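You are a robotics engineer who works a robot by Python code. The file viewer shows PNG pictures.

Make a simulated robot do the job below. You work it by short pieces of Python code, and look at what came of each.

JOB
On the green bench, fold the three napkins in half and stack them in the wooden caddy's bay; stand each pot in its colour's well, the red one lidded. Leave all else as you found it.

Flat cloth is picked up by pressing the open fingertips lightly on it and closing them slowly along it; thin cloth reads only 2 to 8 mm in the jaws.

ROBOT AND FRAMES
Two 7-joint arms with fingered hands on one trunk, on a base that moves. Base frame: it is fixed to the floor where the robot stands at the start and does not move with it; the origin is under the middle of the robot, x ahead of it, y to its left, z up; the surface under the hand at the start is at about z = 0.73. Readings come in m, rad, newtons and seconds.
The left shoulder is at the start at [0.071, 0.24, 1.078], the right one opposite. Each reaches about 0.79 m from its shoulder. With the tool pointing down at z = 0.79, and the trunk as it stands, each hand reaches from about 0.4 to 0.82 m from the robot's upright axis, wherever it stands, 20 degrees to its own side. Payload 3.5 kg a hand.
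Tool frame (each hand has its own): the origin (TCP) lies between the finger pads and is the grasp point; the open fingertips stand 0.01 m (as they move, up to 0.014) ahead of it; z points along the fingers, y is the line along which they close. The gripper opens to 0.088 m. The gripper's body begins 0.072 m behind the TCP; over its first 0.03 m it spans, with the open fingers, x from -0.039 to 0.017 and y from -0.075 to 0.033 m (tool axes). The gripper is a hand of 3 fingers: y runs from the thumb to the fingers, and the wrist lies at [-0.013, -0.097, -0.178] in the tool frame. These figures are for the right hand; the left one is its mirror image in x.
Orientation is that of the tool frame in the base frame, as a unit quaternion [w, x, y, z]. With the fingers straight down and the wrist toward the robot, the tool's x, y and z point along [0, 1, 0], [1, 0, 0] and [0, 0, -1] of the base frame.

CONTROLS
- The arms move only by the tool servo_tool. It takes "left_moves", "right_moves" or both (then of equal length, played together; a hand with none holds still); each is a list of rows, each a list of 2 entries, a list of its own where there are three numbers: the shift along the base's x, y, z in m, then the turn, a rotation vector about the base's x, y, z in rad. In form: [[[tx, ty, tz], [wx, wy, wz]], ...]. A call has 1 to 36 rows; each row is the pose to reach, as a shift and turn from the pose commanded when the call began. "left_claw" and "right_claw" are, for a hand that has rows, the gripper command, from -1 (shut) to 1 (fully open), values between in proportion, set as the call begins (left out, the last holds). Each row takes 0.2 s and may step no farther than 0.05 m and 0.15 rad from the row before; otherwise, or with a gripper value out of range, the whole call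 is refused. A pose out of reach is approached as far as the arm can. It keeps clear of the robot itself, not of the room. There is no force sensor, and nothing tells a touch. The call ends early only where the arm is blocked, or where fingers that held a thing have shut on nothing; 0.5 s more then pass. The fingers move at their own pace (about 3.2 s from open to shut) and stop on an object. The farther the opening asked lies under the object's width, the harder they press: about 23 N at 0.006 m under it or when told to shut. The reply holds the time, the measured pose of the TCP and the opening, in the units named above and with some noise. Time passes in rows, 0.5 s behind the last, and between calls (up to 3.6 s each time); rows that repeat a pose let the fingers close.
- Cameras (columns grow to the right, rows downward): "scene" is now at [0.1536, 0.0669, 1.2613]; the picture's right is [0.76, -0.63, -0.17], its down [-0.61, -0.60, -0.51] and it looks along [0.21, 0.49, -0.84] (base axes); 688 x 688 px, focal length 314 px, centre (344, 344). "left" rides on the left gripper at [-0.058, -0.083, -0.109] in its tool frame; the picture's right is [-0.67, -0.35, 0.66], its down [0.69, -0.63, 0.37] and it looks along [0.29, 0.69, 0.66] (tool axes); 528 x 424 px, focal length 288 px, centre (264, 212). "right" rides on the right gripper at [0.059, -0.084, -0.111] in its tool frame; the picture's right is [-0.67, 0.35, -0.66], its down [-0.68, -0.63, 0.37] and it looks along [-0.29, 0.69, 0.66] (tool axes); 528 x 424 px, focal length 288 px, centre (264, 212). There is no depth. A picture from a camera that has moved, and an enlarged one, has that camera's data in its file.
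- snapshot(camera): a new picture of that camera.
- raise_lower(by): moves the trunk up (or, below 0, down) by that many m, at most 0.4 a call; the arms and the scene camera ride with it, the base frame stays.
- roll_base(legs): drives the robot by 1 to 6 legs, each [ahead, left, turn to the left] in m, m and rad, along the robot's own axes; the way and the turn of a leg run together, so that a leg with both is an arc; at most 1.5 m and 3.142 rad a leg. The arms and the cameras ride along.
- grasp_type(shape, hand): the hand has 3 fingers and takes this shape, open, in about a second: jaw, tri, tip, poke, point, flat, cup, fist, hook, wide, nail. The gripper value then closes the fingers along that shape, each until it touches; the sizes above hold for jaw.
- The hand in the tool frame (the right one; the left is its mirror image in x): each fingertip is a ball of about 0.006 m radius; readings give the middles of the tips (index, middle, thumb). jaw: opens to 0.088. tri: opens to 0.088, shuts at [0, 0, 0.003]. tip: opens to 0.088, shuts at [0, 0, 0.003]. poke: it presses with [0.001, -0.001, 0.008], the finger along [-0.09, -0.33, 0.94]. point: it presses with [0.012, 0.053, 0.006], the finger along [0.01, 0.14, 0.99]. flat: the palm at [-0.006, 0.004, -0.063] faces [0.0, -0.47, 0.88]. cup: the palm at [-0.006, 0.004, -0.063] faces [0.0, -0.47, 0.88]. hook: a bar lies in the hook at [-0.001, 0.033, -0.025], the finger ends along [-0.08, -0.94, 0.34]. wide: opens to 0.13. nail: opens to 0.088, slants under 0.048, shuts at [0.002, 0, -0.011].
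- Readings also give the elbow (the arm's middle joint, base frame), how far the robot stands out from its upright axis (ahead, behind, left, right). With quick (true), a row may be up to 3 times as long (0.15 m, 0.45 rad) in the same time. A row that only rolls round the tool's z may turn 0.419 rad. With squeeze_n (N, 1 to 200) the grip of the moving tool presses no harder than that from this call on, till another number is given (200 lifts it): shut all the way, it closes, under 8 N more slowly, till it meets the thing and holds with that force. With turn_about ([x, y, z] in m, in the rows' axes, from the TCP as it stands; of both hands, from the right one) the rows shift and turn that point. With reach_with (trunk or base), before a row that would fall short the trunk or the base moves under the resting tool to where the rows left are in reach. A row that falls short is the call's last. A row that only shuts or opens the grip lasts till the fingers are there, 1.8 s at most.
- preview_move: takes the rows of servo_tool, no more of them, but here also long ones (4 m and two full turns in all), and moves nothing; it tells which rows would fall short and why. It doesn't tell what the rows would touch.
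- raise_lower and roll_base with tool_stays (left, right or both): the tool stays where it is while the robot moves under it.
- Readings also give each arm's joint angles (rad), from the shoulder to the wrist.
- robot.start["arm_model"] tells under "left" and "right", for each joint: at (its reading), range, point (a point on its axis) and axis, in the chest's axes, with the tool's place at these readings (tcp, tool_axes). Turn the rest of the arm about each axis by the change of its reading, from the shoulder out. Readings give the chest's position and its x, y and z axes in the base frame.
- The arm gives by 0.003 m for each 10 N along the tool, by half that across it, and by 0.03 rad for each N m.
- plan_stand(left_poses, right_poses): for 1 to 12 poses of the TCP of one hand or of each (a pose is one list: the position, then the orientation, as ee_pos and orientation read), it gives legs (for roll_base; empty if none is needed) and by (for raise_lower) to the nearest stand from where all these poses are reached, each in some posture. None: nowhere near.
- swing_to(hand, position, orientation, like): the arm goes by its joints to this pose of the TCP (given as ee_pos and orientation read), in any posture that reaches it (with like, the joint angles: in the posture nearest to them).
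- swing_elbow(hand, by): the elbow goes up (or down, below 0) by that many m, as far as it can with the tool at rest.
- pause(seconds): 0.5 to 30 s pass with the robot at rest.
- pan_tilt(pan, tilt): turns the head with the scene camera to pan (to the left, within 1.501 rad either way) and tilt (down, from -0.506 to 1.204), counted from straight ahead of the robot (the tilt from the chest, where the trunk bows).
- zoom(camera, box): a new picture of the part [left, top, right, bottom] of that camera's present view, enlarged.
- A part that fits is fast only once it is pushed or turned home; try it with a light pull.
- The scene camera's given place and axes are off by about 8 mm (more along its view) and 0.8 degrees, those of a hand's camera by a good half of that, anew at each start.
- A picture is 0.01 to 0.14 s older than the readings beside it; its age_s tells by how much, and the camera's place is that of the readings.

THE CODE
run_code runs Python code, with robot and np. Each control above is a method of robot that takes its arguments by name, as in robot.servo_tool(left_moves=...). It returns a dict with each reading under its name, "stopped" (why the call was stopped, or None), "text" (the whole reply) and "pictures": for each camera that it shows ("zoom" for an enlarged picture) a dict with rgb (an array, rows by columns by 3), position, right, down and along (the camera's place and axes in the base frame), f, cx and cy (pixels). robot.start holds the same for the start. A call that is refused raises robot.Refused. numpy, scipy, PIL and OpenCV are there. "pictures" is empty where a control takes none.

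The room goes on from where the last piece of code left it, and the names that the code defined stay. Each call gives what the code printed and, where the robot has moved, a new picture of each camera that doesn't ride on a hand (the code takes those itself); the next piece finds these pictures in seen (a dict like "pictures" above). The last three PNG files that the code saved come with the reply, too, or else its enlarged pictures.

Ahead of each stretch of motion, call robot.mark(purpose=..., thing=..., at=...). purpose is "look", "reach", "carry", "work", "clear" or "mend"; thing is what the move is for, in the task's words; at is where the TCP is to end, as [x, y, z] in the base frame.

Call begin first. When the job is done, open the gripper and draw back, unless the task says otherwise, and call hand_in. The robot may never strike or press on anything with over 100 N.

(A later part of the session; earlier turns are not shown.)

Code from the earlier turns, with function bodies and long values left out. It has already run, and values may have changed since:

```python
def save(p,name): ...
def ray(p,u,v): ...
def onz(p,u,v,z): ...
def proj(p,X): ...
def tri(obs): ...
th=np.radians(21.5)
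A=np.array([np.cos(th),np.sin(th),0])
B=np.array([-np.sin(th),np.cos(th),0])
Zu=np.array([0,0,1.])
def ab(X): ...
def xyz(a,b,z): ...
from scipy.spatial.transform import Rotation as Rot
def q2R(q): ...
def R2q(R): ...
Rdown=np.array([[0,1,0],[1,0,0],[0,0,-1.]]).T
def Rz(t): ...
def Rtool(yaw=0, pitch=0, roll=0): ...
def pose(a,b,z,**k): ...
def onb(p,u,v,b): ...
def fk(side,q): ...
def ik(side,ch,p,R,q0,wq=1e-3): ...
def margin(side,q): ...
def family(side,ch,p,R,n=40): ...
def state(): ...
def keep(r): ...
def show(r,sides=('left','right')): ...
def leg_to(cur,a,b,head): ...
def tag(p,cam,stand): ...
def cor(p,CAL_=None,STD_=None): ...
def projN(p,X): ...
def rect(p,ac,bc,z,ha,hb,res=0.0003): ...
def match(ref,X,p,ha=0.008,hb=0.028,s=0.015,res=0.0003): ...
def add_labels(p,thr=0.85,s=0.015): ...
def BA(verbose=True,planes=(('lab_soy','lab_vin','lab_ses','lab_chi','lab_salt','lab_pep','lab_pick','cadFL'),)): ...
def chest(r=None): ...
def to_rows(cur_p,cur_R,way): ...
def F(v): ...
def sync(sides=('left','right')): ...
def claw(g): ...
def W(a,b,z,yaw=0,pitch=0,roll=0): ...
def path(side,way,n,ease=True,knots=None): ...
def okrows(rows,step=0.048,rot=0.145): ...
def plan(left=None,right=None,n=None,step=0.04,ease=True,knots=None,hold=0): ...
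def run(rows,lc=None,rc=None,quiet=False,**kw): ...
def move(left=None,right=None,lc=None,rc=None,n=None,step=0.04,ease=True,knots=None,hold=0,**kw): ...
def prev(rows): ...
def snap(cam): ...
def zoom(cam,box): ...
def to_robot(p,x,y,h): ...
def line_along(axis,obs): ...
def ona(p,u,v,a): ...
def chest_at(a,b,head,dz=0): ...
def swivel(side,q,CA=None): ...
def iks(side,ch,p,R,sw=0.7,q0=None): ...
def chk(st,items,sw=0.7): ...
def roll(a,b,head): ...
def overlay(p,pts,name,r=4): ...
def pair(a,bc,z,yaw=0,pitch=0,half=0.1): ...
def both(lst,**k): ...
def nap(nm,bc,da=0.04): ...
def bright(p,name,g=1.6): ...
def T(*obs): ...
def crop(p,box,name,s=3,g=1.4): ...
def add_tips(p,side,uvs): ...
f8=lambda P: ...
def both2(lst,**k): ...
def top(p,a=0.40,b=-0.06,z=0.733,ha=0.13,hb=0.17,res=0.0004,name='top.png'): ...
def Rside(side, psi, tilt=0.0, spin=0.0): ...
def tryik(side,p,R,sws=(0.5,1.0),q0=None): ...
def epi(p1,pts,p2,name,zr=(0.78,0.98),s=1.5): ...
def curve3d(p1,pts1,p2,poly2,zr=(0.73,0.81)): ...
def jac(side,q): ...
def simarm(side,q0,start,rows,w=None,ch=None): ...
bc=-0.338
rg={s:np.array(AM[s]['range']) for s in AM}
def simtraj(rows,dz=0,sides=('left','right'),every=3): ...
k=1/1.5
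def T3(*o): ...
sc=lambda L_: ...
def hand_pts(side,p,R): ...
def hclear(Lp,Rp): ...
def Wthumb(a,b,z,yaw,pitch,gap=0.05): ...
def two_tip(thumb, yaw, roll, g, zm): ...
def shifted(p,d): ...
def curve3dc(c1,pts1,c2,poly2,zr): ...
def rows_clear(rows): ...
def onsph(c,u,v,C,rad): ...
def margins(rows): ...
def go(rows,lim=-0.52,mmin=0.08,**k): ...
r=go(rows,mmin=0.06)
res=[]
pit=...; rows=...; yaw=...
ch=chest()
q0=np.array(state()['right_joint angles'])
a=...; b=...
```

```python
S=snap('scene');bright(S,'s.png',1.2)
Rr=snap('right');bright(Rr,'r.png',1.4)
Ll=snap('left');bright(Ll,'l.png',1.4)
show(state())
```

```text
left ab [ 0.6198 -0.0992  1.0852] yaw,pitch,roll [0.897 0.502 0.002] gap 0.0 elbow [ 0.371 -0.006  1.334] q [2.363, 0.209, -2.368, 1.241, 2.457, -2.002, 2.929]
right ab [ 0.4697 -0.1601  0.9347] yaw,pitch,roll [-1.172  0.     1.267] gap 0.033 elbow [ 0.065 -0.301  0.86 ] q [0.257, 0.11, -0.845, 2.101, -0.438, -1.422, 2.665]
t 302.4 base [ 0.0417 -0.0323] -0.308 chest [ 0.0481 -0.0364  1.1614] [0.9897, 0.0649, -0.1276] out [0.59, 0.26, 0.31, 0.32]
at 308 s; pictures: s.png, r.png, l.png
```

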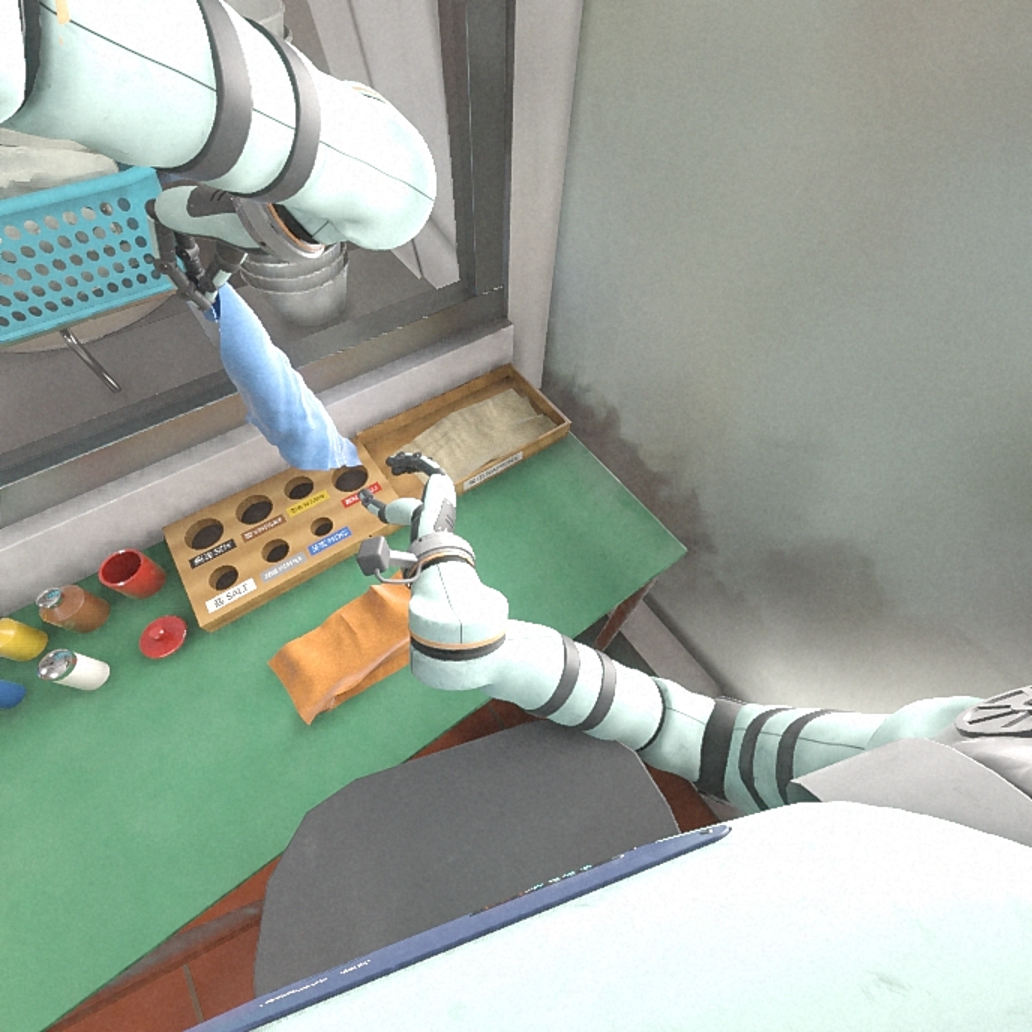

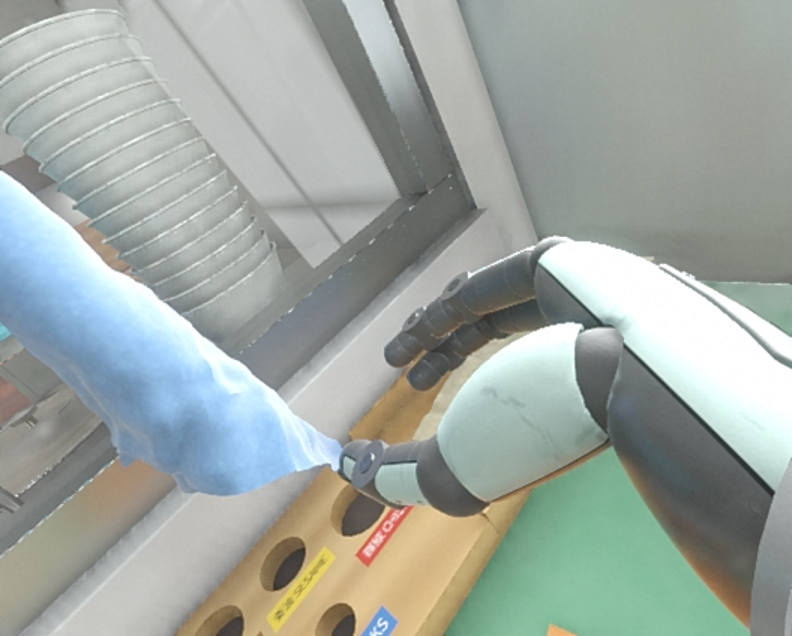

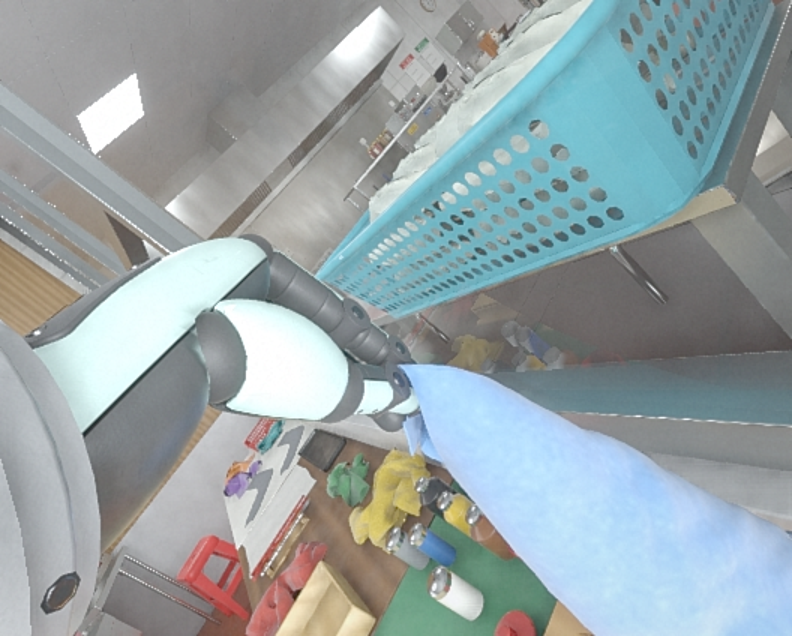

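```python
def allik(side,p,R,sw,ch=None,N=14,seed=0):
    ch=ch or chest();rng=np.random.default_rng(seed);out=[]
    for i in range(N):
        q0=np.r_[rng.uniform(0,2.3),rng.uniform(0.2,1.2),rng.uniform(-2,1),1.5,rng.uniform(-2.7,2.7),rng.choice([-1.7,1.7]),rng.uniform(-2.8,2.8)]
        q,e,pts=iks(side,ch,p,R,sw,q0)
        if e<1e-3 and abs(swivel(side,q)-sw)<0.05 and not any(np.abs(q-o[0]).max()<0.1 for o in out): out.append((q,ab(pts[3])))
    return out
print('cur swivel',swivel('left',state()['left_joint angles']),swivel('right',state()['right_joint angles']))
for nm,P in [('hang y1.3',W(0.55,-0.15,1.08,1.3,-0.5)),('hang y2.3',W(0.55,-0.15,1.08,2.3,-0.5)),('bay hang',W(0.508,bc+0.105,0.988,-0.2,0.5)),('bay far',W(0.69,bc+0.105,0.86,-0.2,0.5)),('bay end',W(0.59,bc+0.105,0.78,-0.2,0.5))]:
    for sw in (0.8,1.4,2.0):
        for q,e in allik('left',*P,sw):
            print(nm,sw,np.round(q,2),np.round(e,2),'m',round(margin('left',q).min(),2))
```

```text
cur swivel 2.8577455129354807 0.18818143984008218
hang y1.3 1.4 [ 1.68  0.6  -1.01  1.37 -2.69  2.61 -1.5 ] [0.47 0.12 1.2 ] m 0.17
hang y1.3 2.0 [ 2.05  0.7  -1.62  1.38 -1.81  1.93 -1.12] [0.45 0.13 1.3 ] m 0.92
hang y2.3 1.4 [ 1.7   0.56 -1.02  1.31 -2.52  2.57 -0.44] [0.47 0.11 1.21] m 0.29
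hang y2.3 2.0 [ 2.05  0.65 -1.62  1.32 -1.68  1.95 -0.15] [0.45 0.11 1.3 ] m 0.91
bay hang 0.8 [ 1.03  0.14 -0.91  1.83  2.01  2.29 -2.82] [0.39 0.07 0.98] m 0.18
bay hang 0.8 [ 1.03  0.14 -0.91  1.83  0.54 -2.29  1.99] [0.39 0.07 0.98] m 0.54
bay hang 1.4 [ 1.43  0.35 -1.29  1.85  2.46  2.34 -2.34] [0.45 0.08 1.1 ] m 0.4
bay hang 1.4 [ 1.43  0.35 -1.29  1.85  1.05 -2.34  2.54] [0.45 0.08 1.1 ] m 0.47
bay hang 2.0 [ 1.88  0.39 -1.72  1.85  1.28 -2.03  2.81] [0.45 0.05 1.23] m 0.19
bay far 0.8 [ 1.04  0.12 -0.79  1.02  2.48  1.21 -2.2 ] [0.39 0.07 0.99] m 0.38
bay far 0.8 [ 1.04  0.12 -0.79  1.03  0.01 -1.21  1.61] [0.39 0.07 0.99] m 0.53
bay far 1.4 [ 1.28  0.27 -1.3   1.03  2.81  1.27 -1.87] [0.43 0.07 1.05] m 0.05
bay far 1.4 [ 1.28  0.27 -1.3   1.03  0.37 -1.27  1.98] [0.43 0.07 1.05] m 0.67
bay far 2.0 [ 1.56  0.27 -1.83  1.03  0.69 -1.2   2.3 ] [0.45 0.05 1.12] m 0.67
bay end 0.8 [ 0.85  0.1  -1.01  1.19  2.26  1.39 -2.04] [0.35 0.09 0.94] m 0.5
bay end 0.8 [ 0.85  0.1  -1.01  1.19 -0.09 -1.39  1.89] [0.35 0.09 0.94] m 0.5
bay end 1.4 [ 1.15  0.21 -1.48  1.19  2.58  1.52 -1.74] [0.41 0.08 1.  ] m 0.28
bay end 1.4 [ 1.15  0.21 -1.48  1.19  0.33 -1.52  2.29] [0.41 0.08 1.  ] m 0.61
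bay end 2.0 [ 1.46  0.16 -1.96  1.19  0.7  -1.49  2.65] [0.43 0.03 1.08] m 0.35
at 308 s; pictures: none, as the robot has not moved
```

```python
from scipy.optimize import minimize
def pose_of(side,q,dz=0,ch=None):
    C,CA=ch or chest();C=C+[0,0,dz];p,R,pts=fk(side,q);return C+CA@p,CA@R,C+(CA@pts.T).T
def ypr(R):
    e=Rot.from_matrix(Rz(-th)@R@Rdown.T).as_euler('ZYX');return e[0],-e[1],e[2]
def cone_model(pl,Rl):
    y,p,r=ypr(Rl);D=(y-1.03)-0.87*(p+0.25);h=-1.2+D
    C1=pl+Rz(th+D)@np.array([-0.0375,0.036,-0.167]);hd=np.cos(h)*A+np.sin(h)*B;n=np.sin(h)*A-np.cos(h)*B
    return C1+0.018*hd+0.012*Zu,n,h,(y,p,r)
def ev(x,pmin=-0.7,verbose=False,dzs=0):
    ql,qr=x[:7],x[7:14]
    pl,Rl,Pl=pose_of('left',ql,dzs);pr,Rr_,Pr=pose_of('right',qr,dzs)
    P,n,h,(y,p,r)=cone_model(pl,Rl)
    mis=np.arccos(np.clip(Rr_[:,1]@n,-1,1))
    a_,ra=hand_pts('left',pl,Rl);b_,rb=hand_pts('right',pr,Rr_)
    hc=(np.linalg.norm(a_[:,None]-b_[None],axis=2)-ra[:,None]-rb[None]).min()
    dc=np.linalg.norm((b_[1:]-pl)[:,:2],axis=1)-rb[1:]-0.015
    pen=1e4*np.sum((pr-P)**2)+30*max(0,abs(r)-0.1)**2+50*max(0,pmin-p)**2+3e3*max(0,0.015-hc)**2+3e3*np.sum(np.maximum(0,-dc)**2)
    pen+=3e3*max(0,-0.49-ab(Pr[3])[1])**2+3e3*max(0,1.03-pl[2])**2+3e3*max(0,ab(pl)[0]-0.6)**2+3e3*np.sum(np.maximum(0,0.79-(b_[:,2]-rb))**2)
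    pen+=3e3*np.sum(np.maximum(0,a_@A+ra-0.70)**2)+3e3*np.sum(np.maximum(0,b_@A+rb-0.70)**2)
    if verbose:
        z=Rr_[:,2];print('mis %.2f'%mis,'pen %.3f'%pen,'L',np.round(ab(pl),3),np.round([y,p,r],2),'h %.2f'%h,'R',np.round(ab(pr),3),'z',np.round(ab(z),2),'y',np.round(ab(Rr_[:,1]),2),'hc %.3f'%hc)
        print('   ql',np.round(ql,2),'sw %.2f'%swivel('left',ql),np.round(ab(Pl[3]),2),'qr',np.round(qr,2),'sw %.2f'%swivel('right',qr),np.round(ab(Pr[3]),2))
    return mis+pen
bl=rg['left'].copy();bl[:,0]+=0.12;bl[:,1]-=0.12;bl[1,0]=0.25;bl[5,1]=-0.2
br=bl.copy();br[1,0]=0.12
x0=np.r_[state()['left_joint angles'],state()['right_joint angles']]
res=[]
for trial in range(4):
    xs=x0.copy()
    if trial==1: xs[:7]=[1.0,0.3,-0.9,1.6,0.5,-2.0,2.7]
    if trial==2: xs[7:]=[1.0,0.6,-1.2,1.6,0.8,-2.0,2.7]
    if trial==3: xs[7:]=[2.2,0.4,-2.2,1.4,2.3,-2.0,2.7]
    s=minimize(ev,np.clip(xs,np.r_[bl[:,0],br[:,0]],np.r_[bl[:,1],br[:,1]]),bounds=np.r_[bl,br],method='SLSQP',options=dict(maxiter=70))
    ev(s.x,verbose=True);res.append(s.x)
```

```text
mis 0.62 pen 0.083 L [ 0.6   -0.062  1.044] [-0.2  -0.11  0.07] h -2.55 R [ 0.611 -0.027  0.889] z [ 0.99 -0.03  0.12] y [0.03 1.   0.07] hc 0.130
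   ql [ 2.13  0.98 -1.92  1.78  1.81 -1.27  1.72] sw 2.16 [0.44 0.21 1.33] qr [ 0.94  0.12 -1.22  1.16 -1.54 -0.51  1.03] sw 1.01 [ 0.24 -0.32  0.95]
mis 0.61 pen 0.083 L [ 0.6   -0.231  1.111] [-0.32  0.19  0.  ] h -2.94 R [ 0.623 -0.203  0.956] z [ 0.92 -0.39  0.  ] y [0.39 0.92 0.  ] hc 0.118
   ql [ 1.64  0.49 -0.96  1.49  1.37 -1.93  1.79] sw 1.33 [0.47 0.1  1.18] qr [ 0.9   0.47 -1.01  1.63 -0.43 -0.7   0.09] sw 1.04 [ 0.21 -0.42  0.97]
mis 2.29 pen 0.411 L [ 0.53  -0.164  1.495] [0.56 1.11 0.03] h -2.86 R [ 0.55  -0.136  1.34 ] z [0.42 0.91 0.  ] y [ 0.91 -0.42 -0.  ] hc 0.042
   ql [ 2.58  0.29 -1.58  0.89  1.7  -2.67  2.34] sw 2.34 [0.31 0.01 1.4 ] qr [ 1.71  0.93 -0.96  1.91  0.88 -0.78  2.88] sw 1.49 [ 0.24 -0.49  1.24]
mis 0.61 pen 0.084 L [ 0.569 -0.279  1.464] [-0.24  0.95 -0.1 ] h -3.51 R [ 0.604 -0.268  1.309] z [ 0.56 -0.83 -0.  ] y [ 0.83  0.56 -0.  ] hc 0.063
   ql [ 2.48  0.53 -1.46  1.18  1.26 -1.48  1.83] sw 2.13 [0.36 0.07 1.41] qr [ 2.22  0.76 -1.61  1.71  1.01 -1.59  0.63] sw 2.08 [ 0.25 -0.4   1.35]
at 308 s; pictures: none, as the robot has not moved
```

```python
def ev2(x,pmin=-0.7,verbose=False,dzs=0,zmax=1.5):
    ql,qr=x[:7],x[7:14]
    pl,Rl,Pl=pose_of('left',ql,dzs);pr,Rr_,Pr=pose_of('right',qr,dzs)
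    P,n,h,(y,p,r)=cone_model(pl,Rl)
    hd=np.cos(h)*A+np.sin(h)*B;bis=(hd+0.5*Zu)/np.hypot(1,0.5)
    return ev(x,pmin,verbose,dzs)+20*max(0,0.25-Rr_[:,2]@bis)**2+3e3*max(0,pl[2]-zmax)**2
rng=np.random.default_rng(1)
def seed(Lp,Rp,swl,swr):
    a=allik('left',*Lp,swl,N=6);b=allik('right',*Rp,swr,N=6)
    a=[q for q,e in a if q[5]<0];b=[q for q,e in b if q[5]<0]
    return (a[0] if a else x0[:7]),(b[0] if b else x0[7:])
starts=[np.r_[[2.3,0.3,-2.3,1.3,2.5,-2.0,2.8],[0.4,0.15,-0.8,1.9,-0.4,-1.8,2.8]],
        np.r_[[1.0,0.3,-0.9,1.6,0.5,-2.0,2.8],[0.4,0.15,-0.8,1.9,-0.4,-1.8,2.8]],
        np.r_[[2.0,0.3,-1.5,1.3,1.5,-2.3,2.8],[1.0,0.2,-0.3,1.9,1.5,-1.5,1.8]],
        np.r_[[2.0,0.3,-1.5,1.3,1.5,-2.3,2.8],[1.0,0.2,-0.3,1.9,2.7,-1.5,-1.0]]]
res2=[]
for xs in starts:
    s=minimize(ev2,np.clip(xs,np.r_[bl[:,0],br[:,0]],np.r_[bl[:,1],br[:,1]]),bounds=np.r_[bl,br],method='SLSQP',options=dict(maxiter=100))
    ev2(s.x,verbose=True);res2.append(s.x)
```

```text
mis 0.73 pen 0.005 L [ 0.523 -0.185  1.392] [ 0.27 -0.17 -0.1 ] h -2.03 R [ 0.516 -0.149  1.237] z [ 0.64 -0.21  0.74] y [-0.62  0.44  0.65] hc 0.135
   ql [ 2.51  0.25 -1.21  0.25  2.51 -2.65  2.19] sw 1.78 [ 0.32 -0.    1.39] qr [ 1.1   0.33 -0.98  1.55 -1.67 -1.47  2.12] sw 1.03 [ 0.27 -0.38  1.01]
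mis 0.73 pen 0.005 L [ 0.411 -0.159  1.238] [-0.77 -0.17 -0.09] h -3.07 R [ 0.439 -0.134  1.083] z [ 0.14 -0.66  0.74] y [0.07 0.75 0.65] hc 0.135
   ql [ 1.99  0.8  -0.91  1.78  2.38 -2.03  1.76] sw 1.55 [0.45 0.16 1.31] qr [ 1.15  0.17 -1.56  1.34 -0.96 -2.46  1.42] sw 1.38 [ 0.28 -0.33  1.  ]
mis 0.00 pen 0.000 L [ 0.511 -0.339  1.415] [-0.93  1.44  0.1 ] h -4.63 R [ 0.535 -0.367  1.26 ] z [-0.06  0.73 -0.68] y [1.   0.09 0.  ] hc 0.076
   ql [ 1.87  0.48 -0.98  1.61  0.12 -1.16  1.84] sw 1.49 [0.45 0.08 1.25] qr [ 1.43  0.6   0.13  1.17  2.14 -2.28  1.33] sw 0.25 [ 0.28 -0.46  1.15]
mis 0.00 pen 0.000 L [ 0.363 -0.055  1.494] [-1.53  0.46 -0.06] h -4.38 R [ 0.393 -0.075  1.339] z [-0.19  0.53  0.83] y [0.94 0.33 0.01] hc 0.135
   ql [ 2.18  1.12 -0.59  1.47  2.72 -1.73  0.74] sw 0.99 [0.4  0.26 1.36] qr [ 0.97  0.29 -0.58  2.19 -0.02 -0.27 -2.88] sw 0.68 [ 0.25 -0.38  0.98]
at 308 s; pictures: none, as the robot has not moved
```

```python
def ev3(x,zup,zmax,pmin,dzs,verbose=False):
    pr,Rr_,Pr=pose_of('right',x[7:14],dzs);pl,Rl,Pl=pose_of('left',x[:7],dzs);P,n,h,_=cone_model(pl,Rl)
    return ev2(x,pmin,verbose,dzs,zmax)+50*max(0,Rr_[2,2]-zup)**2+20*max(0,-2.4-h)**2
qa=iks('left',chest(),*W(0.58,-0.15,1.04,1.25,-0.55),2.8,state()['left_joint angles'])[0]
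qb=iks('right',chest(),xyz(0.53,-0.15,0.88),Rside('right',0.35,0.2),0.3,state()['right_joint angles'])[0]
print(np.round(qa,2),np.round(qb,2))
res3={}
for zup,zmax,pmin,dzs in [(0.0,1.2,-0.6,0),(0.3,1.2,-0.6,0),(0.6,1.25,-0.6,0),(0.0,1.2,-0.9,0)]:
    xs=np.r_[qa,qb]
    s=minimize(ev3,np.clip(xs,np.r_[bl[:,0],br[:,0]],np.r_[bl[:,1],br[:,1]]),args=(zup,zmax,pmin,dzs),bounds=np.r_[bl,br],method='L-BFGS-B',options=dict(maxiter=250))
    print((zup,zmax,pmin,dzs));ev3(s.x,zup,zmax,pmin,dzs,verbose=True);res3[(zup,zmax,pmin,dzs)]=s.x
```

```text
[ 2.3   0.54 -2.27  1.29  2.86 -1.39  2.67] [ 0.37  0.05 -0.84  1.68 -0.69 -1.23  3.  ]
(0.0, 1.2, -0.6, 0)
mis 0.67 pen 0.019 L [ 0.6   -0.253  1.03 ] [ 1.31 -0.62 -0.02] h -0.60 R [ 0.564 -0.255  0.875] z [ 0.76  0.05 -0.65] y [ 0.08 -1.    0.01] hc 0.086
   ql [ 2.01  0.25 -1.86  0.66  2.74 -1.75  2.88] sw 2.24 [0.42 0.01 1.25] qr [ 0.67  0.12 -0.7   1.63  0.08 -1.91  2.88] sw 0.48 [ 0.18 -0.33  0.91]
(0.3, 1.2, -0.6, 0)
mis 0.67 pen 0.019 L [ 0.6   -0.253  1.03 ] [ 1.31 -0.62 -0.02] h -0.60 R [ 0.564 -0.255  0.875] z [ 0.76  0.05 -0.65] y [ 0.08 -1.    0.01] hc 0.086
   ql [ 2.01  0.25 -1.86  0.66  2.74 -1.75  2.88] sw 2.24 [0.42 0.01 1.25] qr [ 0.67  0.12 -0.7   1.63  0.08 -1.91  2.88] sw 0.48 [ 0.18 -0.33  0.91]
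(0.6, 1.25, -0.6, 0)
mis 0.67 pen 0.020 L [ 0.6   -0.253  1.03 ] [ 1.31 -0.62 -0.02] h -0.60 R [ 0.564 -0.255  0.875] z [ 0.76  0.05 -0.65] y [ 0.07 -1.    0.02] hc 0.086
   ql [ 2.01  0.25 -1.87  0.66  2.74 -1.74  2.88] sw 2.24 [0.42 0.01 1.25] qr [ 0.67  0.12 -0.7   1.63  0.08 -1.92  2.88] sw 0.48 [ 0.18 -0.33  0.91]
(0.0, 1.2, -0.9, 0)
mis 0.00 pen 0.050 L [ 0.579 -0.31   1.033] [ 1.5  -0.93  0.12] h -0.14 R [ 0.547 -0.328  0.878] z [ 0.71 -0.09 -0.7 ] y [-0.13 -0.99  0.  ] hc 0.047
   ql [ 1.93  0.25 -1.69  0.65  2.74 -1.56  2.88] sw 2.04 [0.43 0.01 1.23] qr [ 0.63  0.12 -0.53  1.65  0.12 -2.06  2.88] sw 0.39 [ 0.18 -0.33  0.9 ]
at 308 s; pictures: none, as the robot has not moved
```

```python
def ev4(x,zmin,pmin,verbose=False):
    pl,Rl,Pl=pose_of('left',x[:7]);return ev3(x,0.0,1.2,pmin,0,verbose)+3e3*max(0,zmin-pl[2])**2
res4={}
for zmin,pmin in [(1.075,-0.6),(1.075,-0.8)]:
    s=minimize(ev4,res3[(0.0,1.2,-0.6,0)],args=(zmin,pmin),bounds=np.r_[bl,br],method='L-BFGS-B',options=dict(maxiter=200))
    print((zmin,pmin));ev4(s.x,zmin,pmin,verbose=True);res4[(zmin,pmin)]=s.x
for tgt in [W(0.58,-0.27,1.078,1.25,-0.75),W(0.58,-0.27,1.078,1.15,-0.75),W(0.57,-0.27,1.078,1.1,-0.8)]:
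    rows=plan(left=[tgt]);print(len(rows['left']));simtraj(rows,sides=('left',),every=2)
```

```text
(1.075, -0.6)
mis 0.72 pen 0.016 L [ 0.6   -0.264  1.075] [ 1.23 -0.62 -0.1 ] h -0.68 R [ 0.564 -0.263  0.92 ] z [ 0.82 -0.03 -0.57] y [ 0.04 -0.99  0.1 ] hc 0.105
   ql [ 2.08  0.25 -1.85  0.64  2.74 -1.78  2.88] sw 2.25 [0.41 0.   1.27] qr [ 0.68  0.12 -0.7   1.69 -0.01 -1.97  2.88] sw 0.48 [ 0.19 -0.33  0.91]
(1.075, -0.8)
mis 0.33 pen 0.023 L [ 0.6   -0.277  1.075] [ 1.38 -0.82  0.04] h -0.35 R [ 0.565 -0.288  0.92 ] z [ 0.79 -0.04 -0.61] y [-0.02 -1.    0.04] hc 0.080
   ql [ 1.98  0.25 -1.63  0.52  2.74 -1.82  2.88] sw 1.99 [0.42 0.01 1.24] qr [ 0.69  0.12 -0.62  1.69  0.07 -2.02  2.88] sw 0.45 [ 0.19 -0.33  0.91]
12
left 0 [ 0.618 -0.108  1.085] [ 2.36  0.22 -2.34  1.2   2.49 -2.    2.92] [ 0.372 -0.007  1.333] m 0.09
left 2 [ 0.612 -0.134  1.084] [ 2.33  0.24 -2.27  1.09  2.58 -1.98  2.88] [ 0.378 -0.003  1.33 ] m 0.12
left 4 [ 0.604 -0.167  1.082] [ 2.29  0.25 -2.19  0.96  2.7  -1.95  2.85] [0.386 0.    1.322] m 0.15
left 6 [ 0.596 -0.203  1.081] [ 2.24  0.27 -2.1   0.85  2.8  -1.9   2.83] [0.396 0.005 1.311] m 0.06
left 8 [ 0.588 -0.236  1.079] [ 2.18  0.29 -2.01  0.78  2.87 -1.81  2.81] [0.405 0.01  1.299] m -0.01
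left 10 [ 0.582 -0.262  1.078] [ 2.14  0.31 -1.95  0.76  2.91 -1.71  2.79] [0.413 0.015 1.29 ] m -0.05
left 11 [ 0.58  -0.27   1.078] [ 2.12  0.31 -1.93  0.75  2.92 -1.67  2.78] [0.416 0.017 1.287] m -0.06
12
left 0 [ 0.618 -0.108  1.085] [ 2.36  0.22 -2.34  1.21  2.49 -1.99  2.91] [ 0.372 -0.007  1.333] m 0.09
left 2 [ 0.612 -0.134  1.084] [ 2.33  0.24 -2.27  1.1   2.57 -1.97  2.86] [ 0.378 -0.002  1.33 ] m 0.14
left 4 [ 0.604 -0.167  1.082] [ 2.29  0.26 -2.17  0.97  2.67 -1.94  2.81] [0.387 0.003 1.322] m 0.19
left 6 [ 0.596 -0.203  1.081] [ 2.23  0.28 -2.08  0.85  2.78 -1.9   2.77] [0.397 0.007 1.31 ] m 0.09
left 8 [ 0.588 -0.236  1.079] [ 2.17  0.29 -1.99  0.76  2.86 -1.83  2.73] [0.407 0.01  1.296] m 0.01
left 10 [ 0.582 -0.262  1.078] [ 2.12  0.3  -1.92  0.71  2.91 -1.75  2.7 ] [0.414 0.013 1.284] m -0.04
left 11 [ 0.58  -0.27   1.078] [ 2.1   0.3  -1.89  0.7   2.92 -1.72  2.69] [0.416 0.014 1.28 ] m -0.06
12
left 0 [ 0.618 -0.108  1.085] [ 2.36  0.22 -2.34  1.21  2.49 -1.99  2.91] [ 0.372 -0.006  1.334] m 0.09
left 2 [ 0.61  -0.134  1.084] [ 2.34  0.25 -2.26  1.12  2.56 -1.96  2.85] [0.379 0.001 1.333] m 0.15
left 4 [ 0.6   -0.167  1.082] [ 2.29  0.29 -2.16  1.01  2.66 -1.92  2.8 ] [0.388 0.008 1.326] m 0.2
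left 6 [ 0.59  -0.203  1.081] [ 2.24  0.31 -2.05  0.91  2.76 -1.86  2.75] [0.4   0.015 1.316] m 0.1
left 8 [ 0.58  -0.236  1.079] [ 2.17  0.34 -1.96  0.84  2.83 -1.77  2.7 ] [0.411 0.022 1.302] m 0.03
left 10 [ 0.572 -0.262  1.078] [ 2.12  0.35 -1.88  0.81  2.88 -1.69  2.65] [0.42  0.027 1.289] m -0.02
left 11 [ 0.57  -0.27   1.078] [ 2.1   0.35 -1.86  0.8   2.89 -1.66  2.64] [0.423 0.028 1.285] m -0.03
at 308 s; pictures: none, as the robot has not moved
```

```python
for tgt in [W(0.60,-0.27,1.078,1.15,-0.68),W(0.60,-0.25,1.078,1.15,-0.68,-0.1),W(0.60,-0.25,1.078,1.15,-0.68,0.1),W(0.60,-0.24,1.07,1.2,-0.7),W(0.59,-0.22,1.07,1.25,-0.7)]:
    rows=plan(left=[tgt]);M=margins(rows);print(np.round(M['left'][0],2),np.round(M['left'][2][-1][0],2),robot.preview_move(left_moves=rows['left'])['text'][:300])
for Rt in [(xyz(0.49,-0.24,0.97),Rside('right',0.2,0.55)),(xyz(0.50,-0.24,0.95),Rside('right',0.15,0.6))]:
    rows=plan(right=[Rt]);simtraj(rows,sides=('right',),every=2)
```

```text
-0.15 [ 2.03  0.07 -1.9   0.21  3.01 -2.02  2.66] every row is in reach
left fingertips at the last pose, as now bent (base frame): [[0.662, -0.031, 1.073], [0.648, -0.035, 1.079], [0.657, -0.034, 1.077]]
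0.09 [ 2.13  0.38 -1.91  0.85  2.76 -1.6   2.68] every row is in reach
left fingertips at the last pose, as now bent (base frame): [[0.655, -0.013, 1.073], [0.641, -0.016, 1.078], [0.65, -0.016, 1.077]]
-0.47 [ 1.94 -0.04 -2.02 -0.12  3.33 -2.38  2.72] left hand would fall short: row 10, 11 (row 10: joint 5 at its end (1 is at the shoulder); short by 0.013 m and 0.087 rad; the last pose is in reach with the trunk moved by -0.1 m; with reach_with the robot looks for a place from which the rows are in reach)
left fingertips at the last pose, as now 
-0.03 [ 2.1   0.36 -1.93  0.76  2.89 -1.71  2.71] every row is in reach
left fingertips at the last pose, as now bent (base frame): [[0.651, -0.003, 1.065], [0.637, -0.007, 1.071], [0.646, -0.006, 1.069]]
0.02 [ 2.14  0.47 -1.96  0.98  2.84 -1.6   2.77] every row is in reach
left fingertips at the last pose, as now bent (base frame): [[0.635, 0.012, 1.065], [0.621, 0.007, 1.071], [0.63, 0.009, 1.069]]
right 0 [ 0.476 -0.183  0.945] [ 0.27  0.06 -0.76  2.13 -0.34 -1.53  2.57] [ 0.074 -0.292  0.861] m 0.38
right 2 [ 0.49 -0.24  0.97] [ 0.36 -0.07 -0.55  2.15 -0.18 -1.8   2.38] [ 0.11  -0.262  0.87 ] m 0.33
right 0 [ 0.476 -0.176  0.938] [ 0.27  0.07 -0.79  2.11 -0.37 -1.5   2.6 ] [ 0.072 -0.293  0.86 ] m 0.4
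right 2 [ 0.494 -0.224  0.947] [ 0.33 -0.07 -0.61  2.08 -0.24 -1.74  2.45] [ 0.102 -0.262  0.868] m 0.34
right 3 [ 0.5  -0.24  0.95] [ 0.37 -0.11 -0.55  2.06 -0.22 -1.81  2.41] [ 0.115 -0.253  0.873] m 0.29
at 308 s; pictures: scene
```

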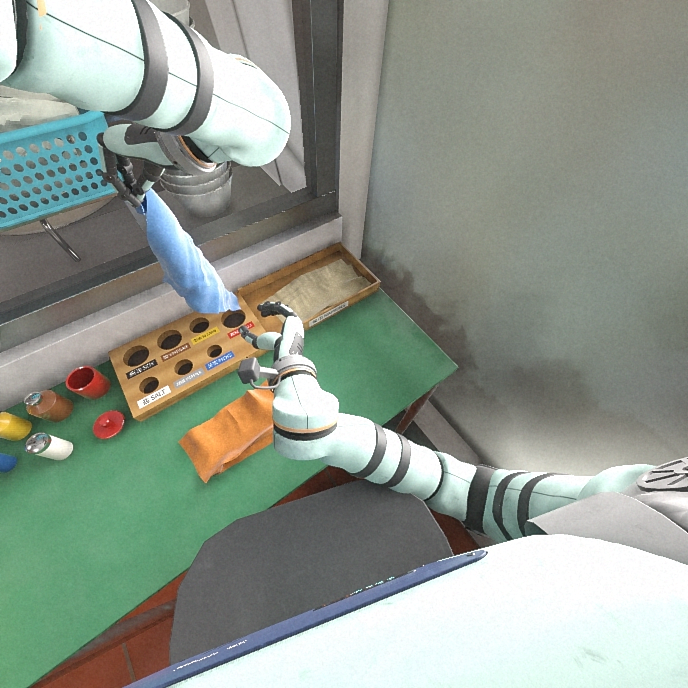

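```python
tgt=W(0.597,-0.25,1.078,1.17,-0.70,-0.1)
rows=plan(left=[tgt],n=14)
robot.mark(purpose='mend',thing='blue napkin',at=F(tgt[0]))
r=go(rows,mmin=0.05)
S1=snap('scene');R1=snap('right');L1=snap('left')
bright(S1,'s.png',1.2);bright(R1,'r.png',1.3);bright(L1,'l.png',1.3)
```

```text
{'left': ('margin 0.08', 'elbow b min -0.006', [2.13, 0.4, -1.91, 0.89, 2.75, -1.57, 2.7])}
left rows 14 err mm [-0.   1.3 -0.3] tips [[-0.0053, 0.0026, 0.0031], [0.01, -0.0044, 0.0023], [0.0001, -0.001, 0.0027]]
left ab [ 0.597  -0.2487  1.0777] yaw,pitch,roll [ 1.084 -0.691 -0.132] gap 0.0 elbow [0.429 0.046 1.292] q [2.105, 0.412, -1.838, 0.897, 2.683, -1.604, 2.745]
t 311.8 base [ 0.0417 -0.0323] -0.308 chest [ 0.0484 -0.036   1.1611] [0.9897, 0.0648, -0.128] out [0.66, 0.26, 0.3, 0.32]
left joints allow a turn about the tool's z of : [3.491, -0.175]
at 312 s; pictures: scene, s.png, r.png, l.png
```

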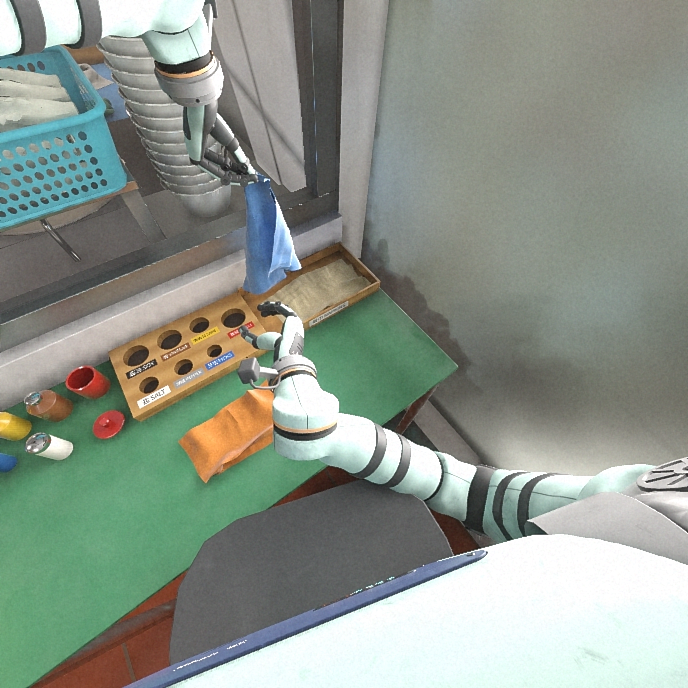

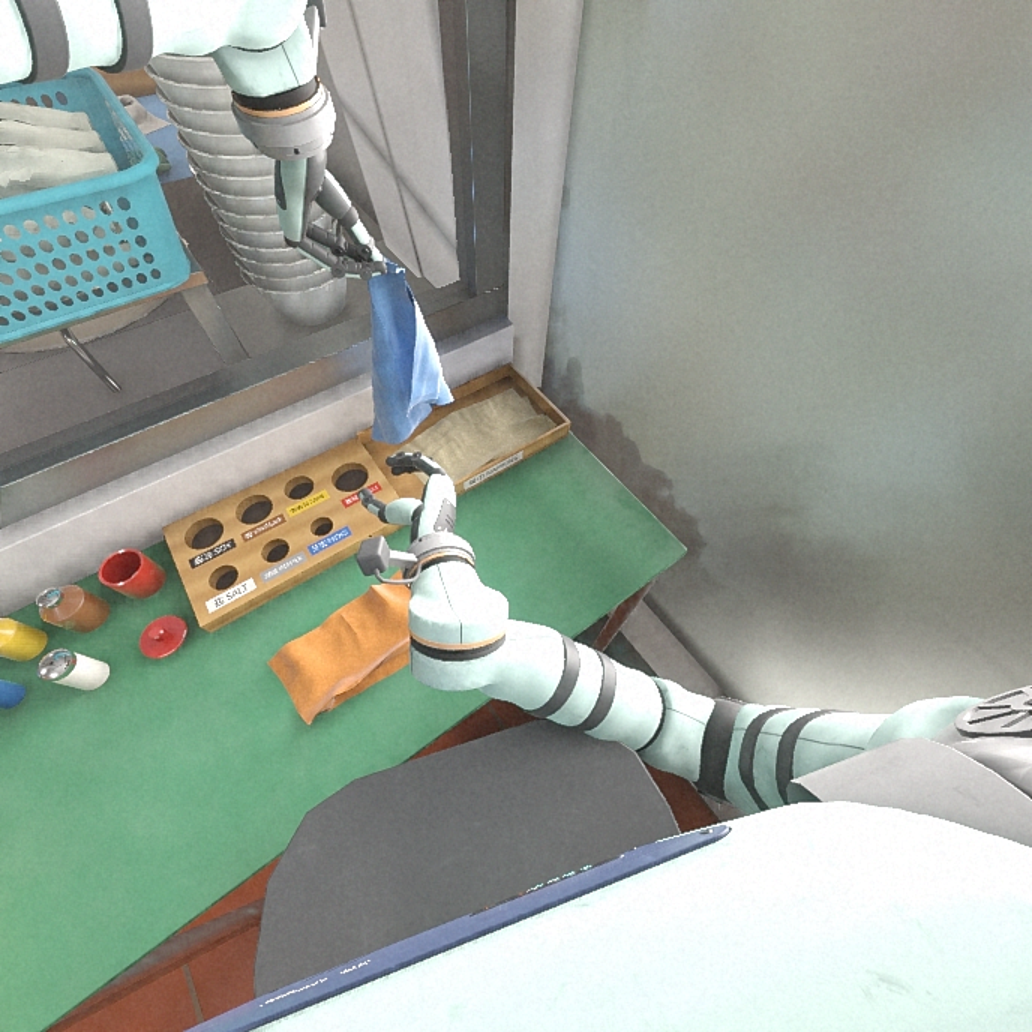

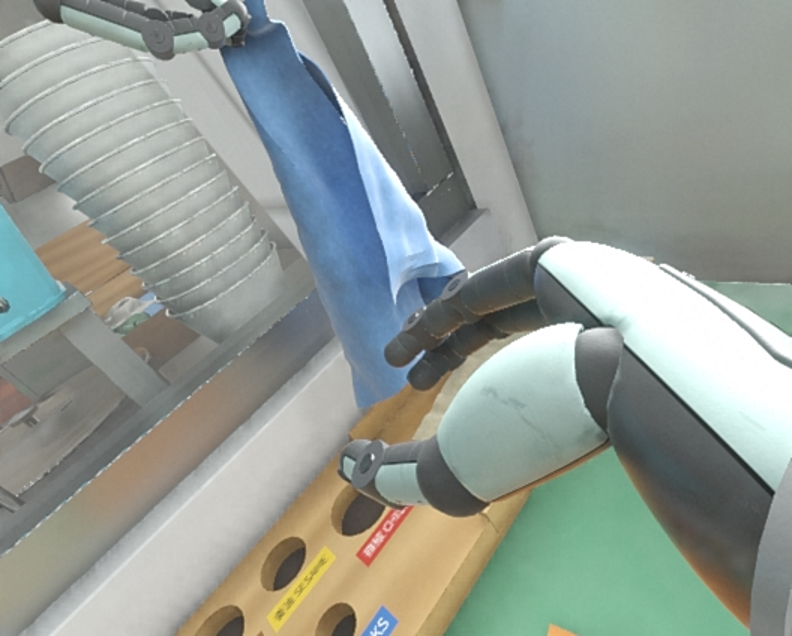

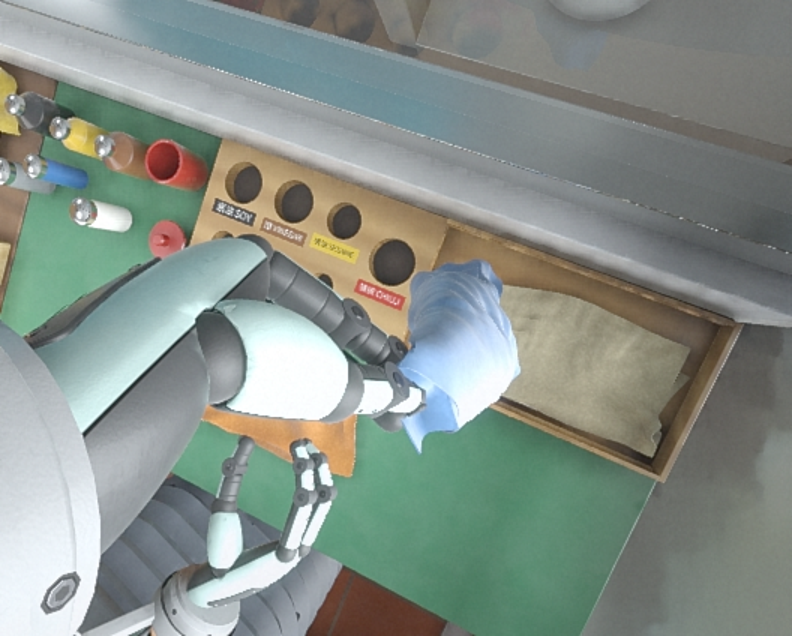

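```python
ZS=zoom('scene',[195,160,345,310]);ZR=zoom('right',[110,0,370,290]);ZL=zoom('left',[230,150,400,320])
bright(ZS,'zs.png',1.4);bright(ZR,'zr.png',1.5);bright(ZL,'zl.png',1.1)
```

```text
at 316 s; pictures: zs.png, zr.png, zl.png
```

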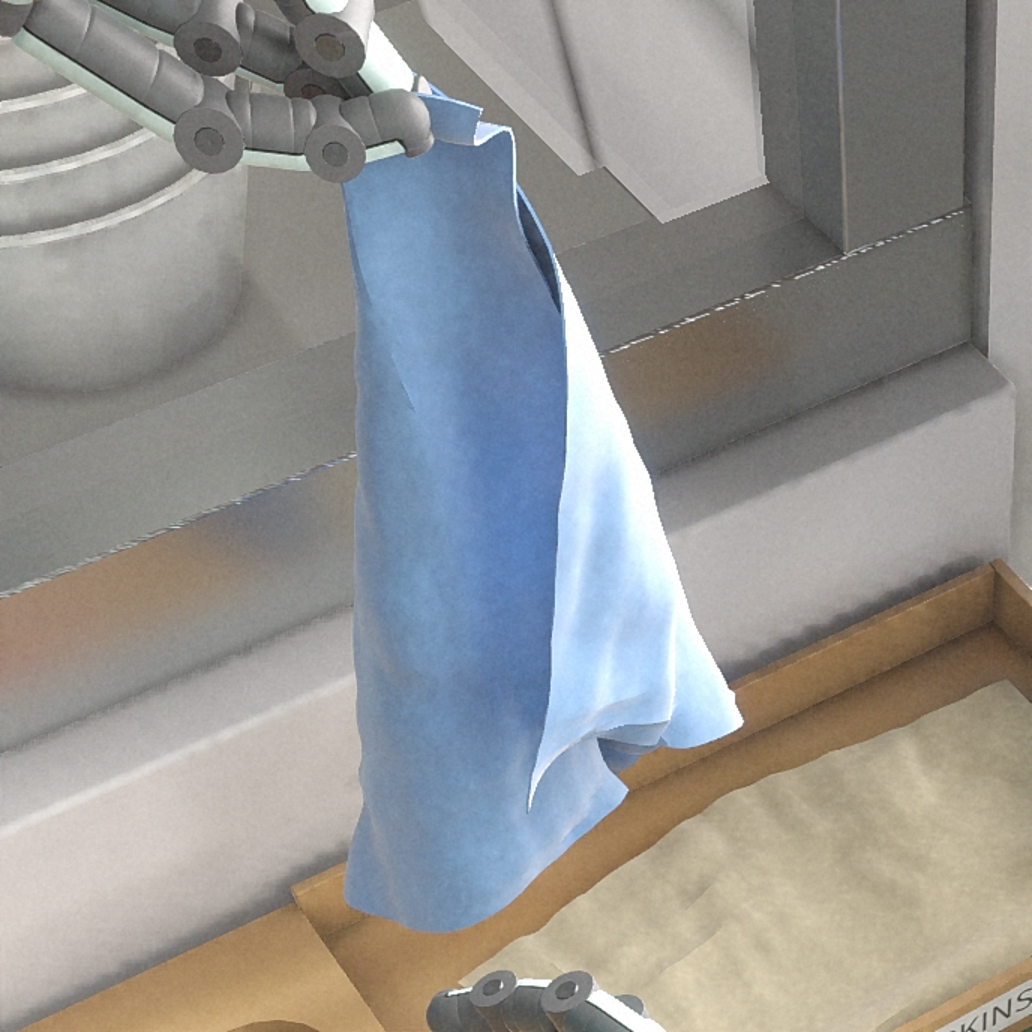

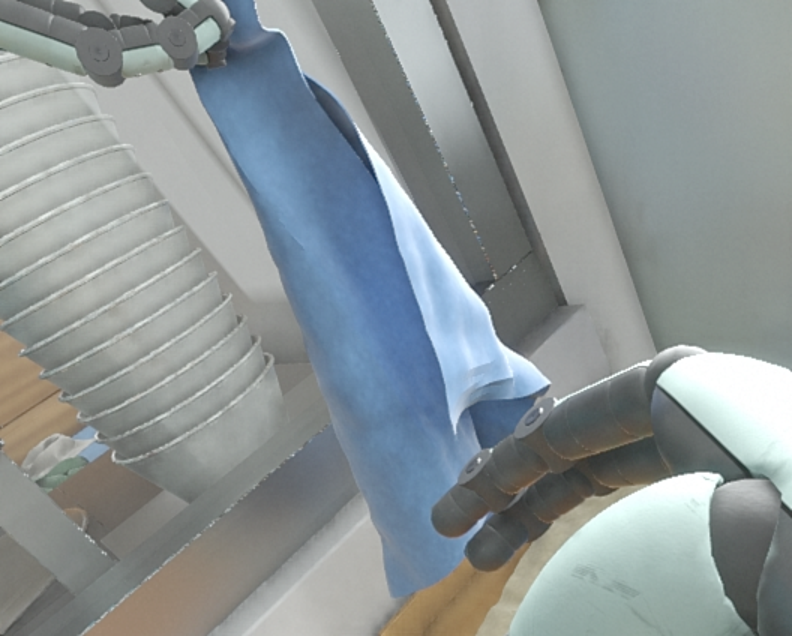

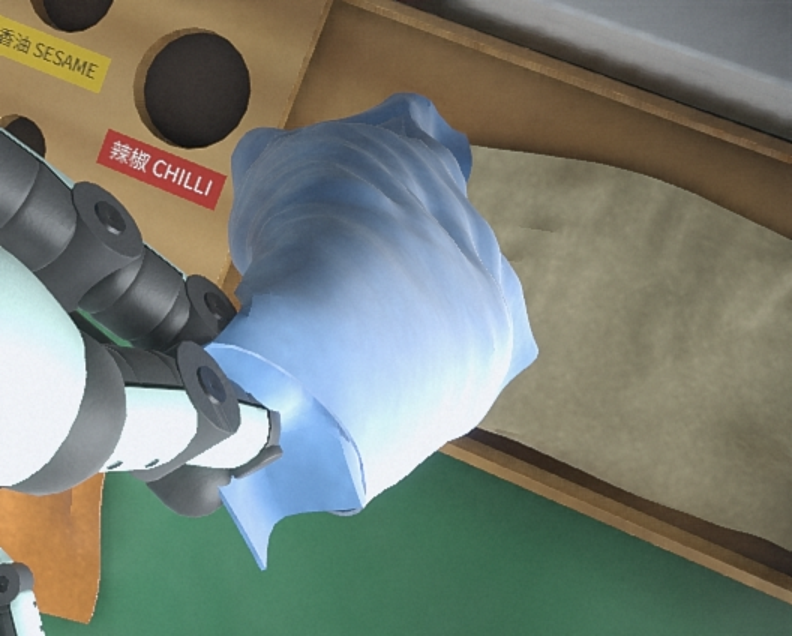

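```python
print('tip');C1=T3((ZS,530,812),(ZR,456,432))
print('kink');T3((ZS,598,738),(ZR,470,404))
print('k2');T3((ZS,670,722),(ZR,513,380))
print('right end');T3((ZS,744,722),(ZR,551,385))
print('left bottom');T3((ZS,346,902),(ZR,392,595))
print('edge up')
kk=lambda L:[(u*k,v*k) for u,v in L]
curve3d(ZS,kk([(536,770),(545,730),(551,660),(555,580),(561,500),(566,400)]),ZR,kk([(455,430),(448,400),(438,360),(424,315),(405,260),(388,205),(370,155)]),zr=(0.85,1.07))
print('lower edge')
curve3d(ZS,kk([(538,785),(548,765),(570,746),(598,736),(635,726)]),ZR,kk([(456,432),(458,420),(464,408),(472,398),(490,386),(513,380)]),zr=(0.85,1.0))
for p_,n_ in ((ZS,'S'),(ZR,'R')): print(n_,ab(cor(p_)['position']))
```

```text
tip
[ 0.5428 -0.2275  0.9228] 0.0
kink
[ 0.5667 -0.2569  0.9134] 4.5
k2
[ 0.5618 -0.278   0.9113] 0.2
right end
[ 0.5703 -0.3047  0.8897] 0.1
left bottom
[ 0.6157 -0.1903  0.8387] 1.0
edge up
(357, 513) [ 0.5431 -0.2316  0.9355] 0.1
(363, 487) [ 0.5555 -0.2405  0.934 ] 0.2
(367, 440) [ 0.5527 -0.2448  0.958 ] 0.2
(370, 387) [ 0.5554 -0.2507  0.9785] 0.1
(374, 333) [ 0.5598 -0.2576  0.996 ] 0.2
(377, 267) [ 0.5633 -0.2645  1.0185] 0.3
lower edge
(359, 523) [ 0.5575 -0.2362  0.9145] 0.1
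(365, 510) [ 0.5634 -0.2421  0.9135] 0.1
(380, 497) [ 0.5626 -0.2489  0.9175] 0.1
(399, 491) [ 0.5604 -0.2563  0.919 ] 0.1
(423, 484) [ 0.5606 -0.2673  0.9165] 0.2
S [ 0.1624 -0.1009  1.3461]
R [ 0.3554 -0.1159  1.0276]
at 316 s; pictures: none, as the robot has not moved
```

```python
for P_ in [(0.556,-0.243,0.932),(0.556,-0.30,0.932),(0.50,-0.30,0.932)]:
  for tilt in (0.3,0.6,0.9):
    for psi in (0.0,-0.2,-0.4,-0.6):
        best=None
        for sw in (0.3,0.5,0.7):
            q,e,pts=iks('right',chest(),xyz(*P_),Rside('right',psi,tilt),sw,[0.68,0.12,-0.7,1.69,-0.01,-1.97,2.8])
            if e<2e-3:
                m=min(margin('right',q).min(),q[1]+0.05)
                if best is None or m>best[0]: best=(m,sw,q,ab(pts[3]))
        if best: print(P_,'tilt',tilt,'psi',psi,'m %.2f'%best[0],best[1],np.round(best[2],2),np.round(best[3],2))
```

```text
(0.556, -0.243, 0.932) tilt 0.3 psi 0.0 m 0.00 0.3 [ 0.53  0.02 -0.68  1.71 -0.43 -1.68  3.  ] [ 0.15 -0.3   0.89]
(0.556, -0.243, 0.932) tilt 0.3 psi -0.2 m -0.18 0.7 [ 0.49 -0.23 -0.52  1.55 -0.74 -1.66  3.  ] [ 0.15 -0.22  0.89]
(0.556, -0.243, 0.932) tilt 0.6 psi 0.0 m 0.03 0.3 [ 0.64 -0.02 -0.61  1.72 -0.07 -1.99  2.85] [ 0.18 -0.29  0.9 ]
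(0.556, -0.243, 0.932) tilt 0.6 psi -0.2 m -0.10 0.7 [ 0.67 -0.15 -0.56  1.57 -0.18 -2.12  3.  ] [ 0.19 -0.25  0.91]
(0.556, -0.243, 0.932) tilt 0.6 psi -0.4 m -0.35 0.7 [ 0.67 -0.4  -0.33  1.39 -0.55 -2.04  3.  ] [ 0.19 -0.18  0.93]
(0.556, -0.243, 0.932) tilt 0.9 psi 0.0 m 0.00 0.5 [ 0.83  0.02 -0.6   1.64  0.48 -2.45  3.  ] [ 0.23 -0.3   0.94]
(0.556, -0.243, 0.932) tilt 0.9 psi -0.2 m -0.14 0.7 [ 0.81 -0.19 -0.45  1.49  0.19 -2.45  3.  ] [ 0.23 -0.24  0.94]
(0.556, -0.243, 0.932) tilt 0.9 psi -0.4 m -0.34 0.7 [ 0.85 -0.39 -0.22  1.32 -0.17 -2.37  3.  ] [ 0.23 -0.19  0.96]
(0.556, -0.3, 0.932) tilt 0.3 psi 0.0 m 0.12 0.3 [ 0.48  0.1  -0.56  1.78 -0.42 -1.53  2.88] [ 0.14 -0.32  0.88]
(0.556, -0.3, 0.932) tilt 0.3 psi -0.2 m 0.00 0.7 [ 0.51 -0.05 -0.52  1.65 -0.55 -1.69  3.  ] [ 0.15 -0.28  0.89]
(0.556, -0.3, 0.932) tilt 0.3 psi -0.4 m -0.30 0.7 [ 0.51 -0.35 -0.28  1.47 -0.96 -1.59  3.  ] [ 0.16 -0.19  0.9 ]
(0.556, -0.3, 0.932) tilt 0.6 psi 0.0 m 0.12 0.3 [ 0.59  0.07 -0.5   1.79 -0.06 -1.87  2.71] [ 0.17 -0.31  0.9 ]
(0.556, -0.3, 0.932) tilt 0.6 psi -0.2 m 0.03 0.3 [ 0.67  0.01 -0.53  1.66 -0.06 -2.1   2.97] [ 0.19 -0.3   0.91]
(0.556, -0.3, 0.932) tilt 0.6 psi -0.4 m -0.16 0.7 [ 0.68 -0.21 -0.37  1.5  -0.33 -2.1   3.  ] [ 0.2  -0.24  0.92]
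(0.556, -0.3, 0.932) tilt 0.9 psi 0.0 m 0.09 0.5 [ 0.8   0.16 -0.55  1.71  0.51 -2.36  2.91] [ 0.22 -0.34  0.94]
(0.556, -0.3, 0.932) tilt 0.9 psi -0.2 m 0.02 0.3 [ 0.81 -0.02 -0.44  1.58  0.32 -2.45  2.98] [ 0.23 -0.29  0.93]
(0.556, -0.3, 0.932) tilt 0.9 psi -0.4 m -0.17 0.7 [ 0.83 -0.22 -0.26  1.42  0.03 -2.43  3.  ] [ 0.23 -0.24  0.94]
(0.5, -0.3, 0.932) tilt 0.3 psi 0.0 m 0.11 0.3 [ 0.35  0.17 -0.63  1.99 -0.41 -1.62  2.89] [ 0.09 -0.33  0.87]
(0.5, -0.3, 0.932) tilt 0.3 psi -0.2 m 0.00 0.3 [ 0.37  0.02 -0.61  1.87 -0.53 -1.78  3.  ] [ 0.11 -0.29  0.87]
(0.5, -0.3, 0.932) tilt 0.3 psi -0.4 m -0.20 0.7 [ 0.34 -0.25 -0.47  1.72 -0.85 -1.73  3.  ] [ 0.11 -0.21  0.88]
(0.5, -0.3, 0.932) tilt 0.6 psi 0.0 m 0.17 0.3 [ 0.46  0.12 -0.57  2.01 -0.03 -1.99  2.74] [ 0.13 -0.32  0.88]
(0.5, -0.3, 0.932) tilt 0.6 psi -0.2 m 0.00 0.3 [ 0.53  0.06 -0.6   1.9  -0.02 -2.24  3.  ] [ 0.15 -0.31  0.89]
(0.5, -0.3, 0.932) tilt 0.6 psi -0.4 m -0.11 0.7 [ 0.52 -0.16 -0.48  1.75 -0.29 -2.22  3.  ] [ 0.16 -0.24  0.89]
(0.5, -0.3, 0.932) tilt 0.9 psi 0.0 m 0.12 0.3 [ 0.61  0.07 -0.49  1.94  0.37 -2.43  2.78] [ 0.17 -0.32  0.9 ]
(0.5, -0.3, 0.932) tilt 0.9 psi -0.2 m 0.00 0.3 [ 0.65 -0.03 -0.47  1.83  0.34 -2.61  3.  ] [ 0.19 -0.29  0.91]
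(0.5, -0.3, 0.932) tilt 0.9 psi -0.4 m -0.17 0.7 [ 0.65 -0.22 -0.35  1.69  0.06 -2.57  3.  ] [ 0.19 -0.23  0.91]
at 316 s; pictures: none, as the robot has not moved
```

```python
def Wy(a,b,z,y,p,r): return (xyz(a,b,z),Rz(th)@Rot.from_euler('ZYX',[y,-p,r]).as_matrix()@Rdown)
for tgt in [Wy(0.595,-0.272,1.075,1.33,-0.82,0.0),Wy(0.59,-0.27,1.075,1.30,-0.82,-0.05),Wy(0.585,-0.27,1.075,1.30,-0.85,-0.1),Wy(0.59,-0.275,1.075,1.28,-0.85,-0.1)]:
    rows=plan(left=[tgt]);M=margins(rows);print(np.round(M['left'][0],2),np.round(M['left'][2][-1][0],2),robot.preview_move(left_moves=rows['left'])['text'][:120].split('\n')[0])
```

```text
0.04 [ 2.05  0.34 -1.8   0.74  2.82 -1.65  2.84] every row is in reach
0.1 [ 2.08  0.4  -1.82  0.86  2.76 -1.55  2.86] every row is in reach
0.1 [ 2.1   0.45 -1.83  1.    2.69 -1.43  2.9 ] every row is in reach
0.13 [ 2.08  0.42 -1.82  0.92  2.71 -1.46  2.87] every row is in reach
at 317 s; pictures: scene
```

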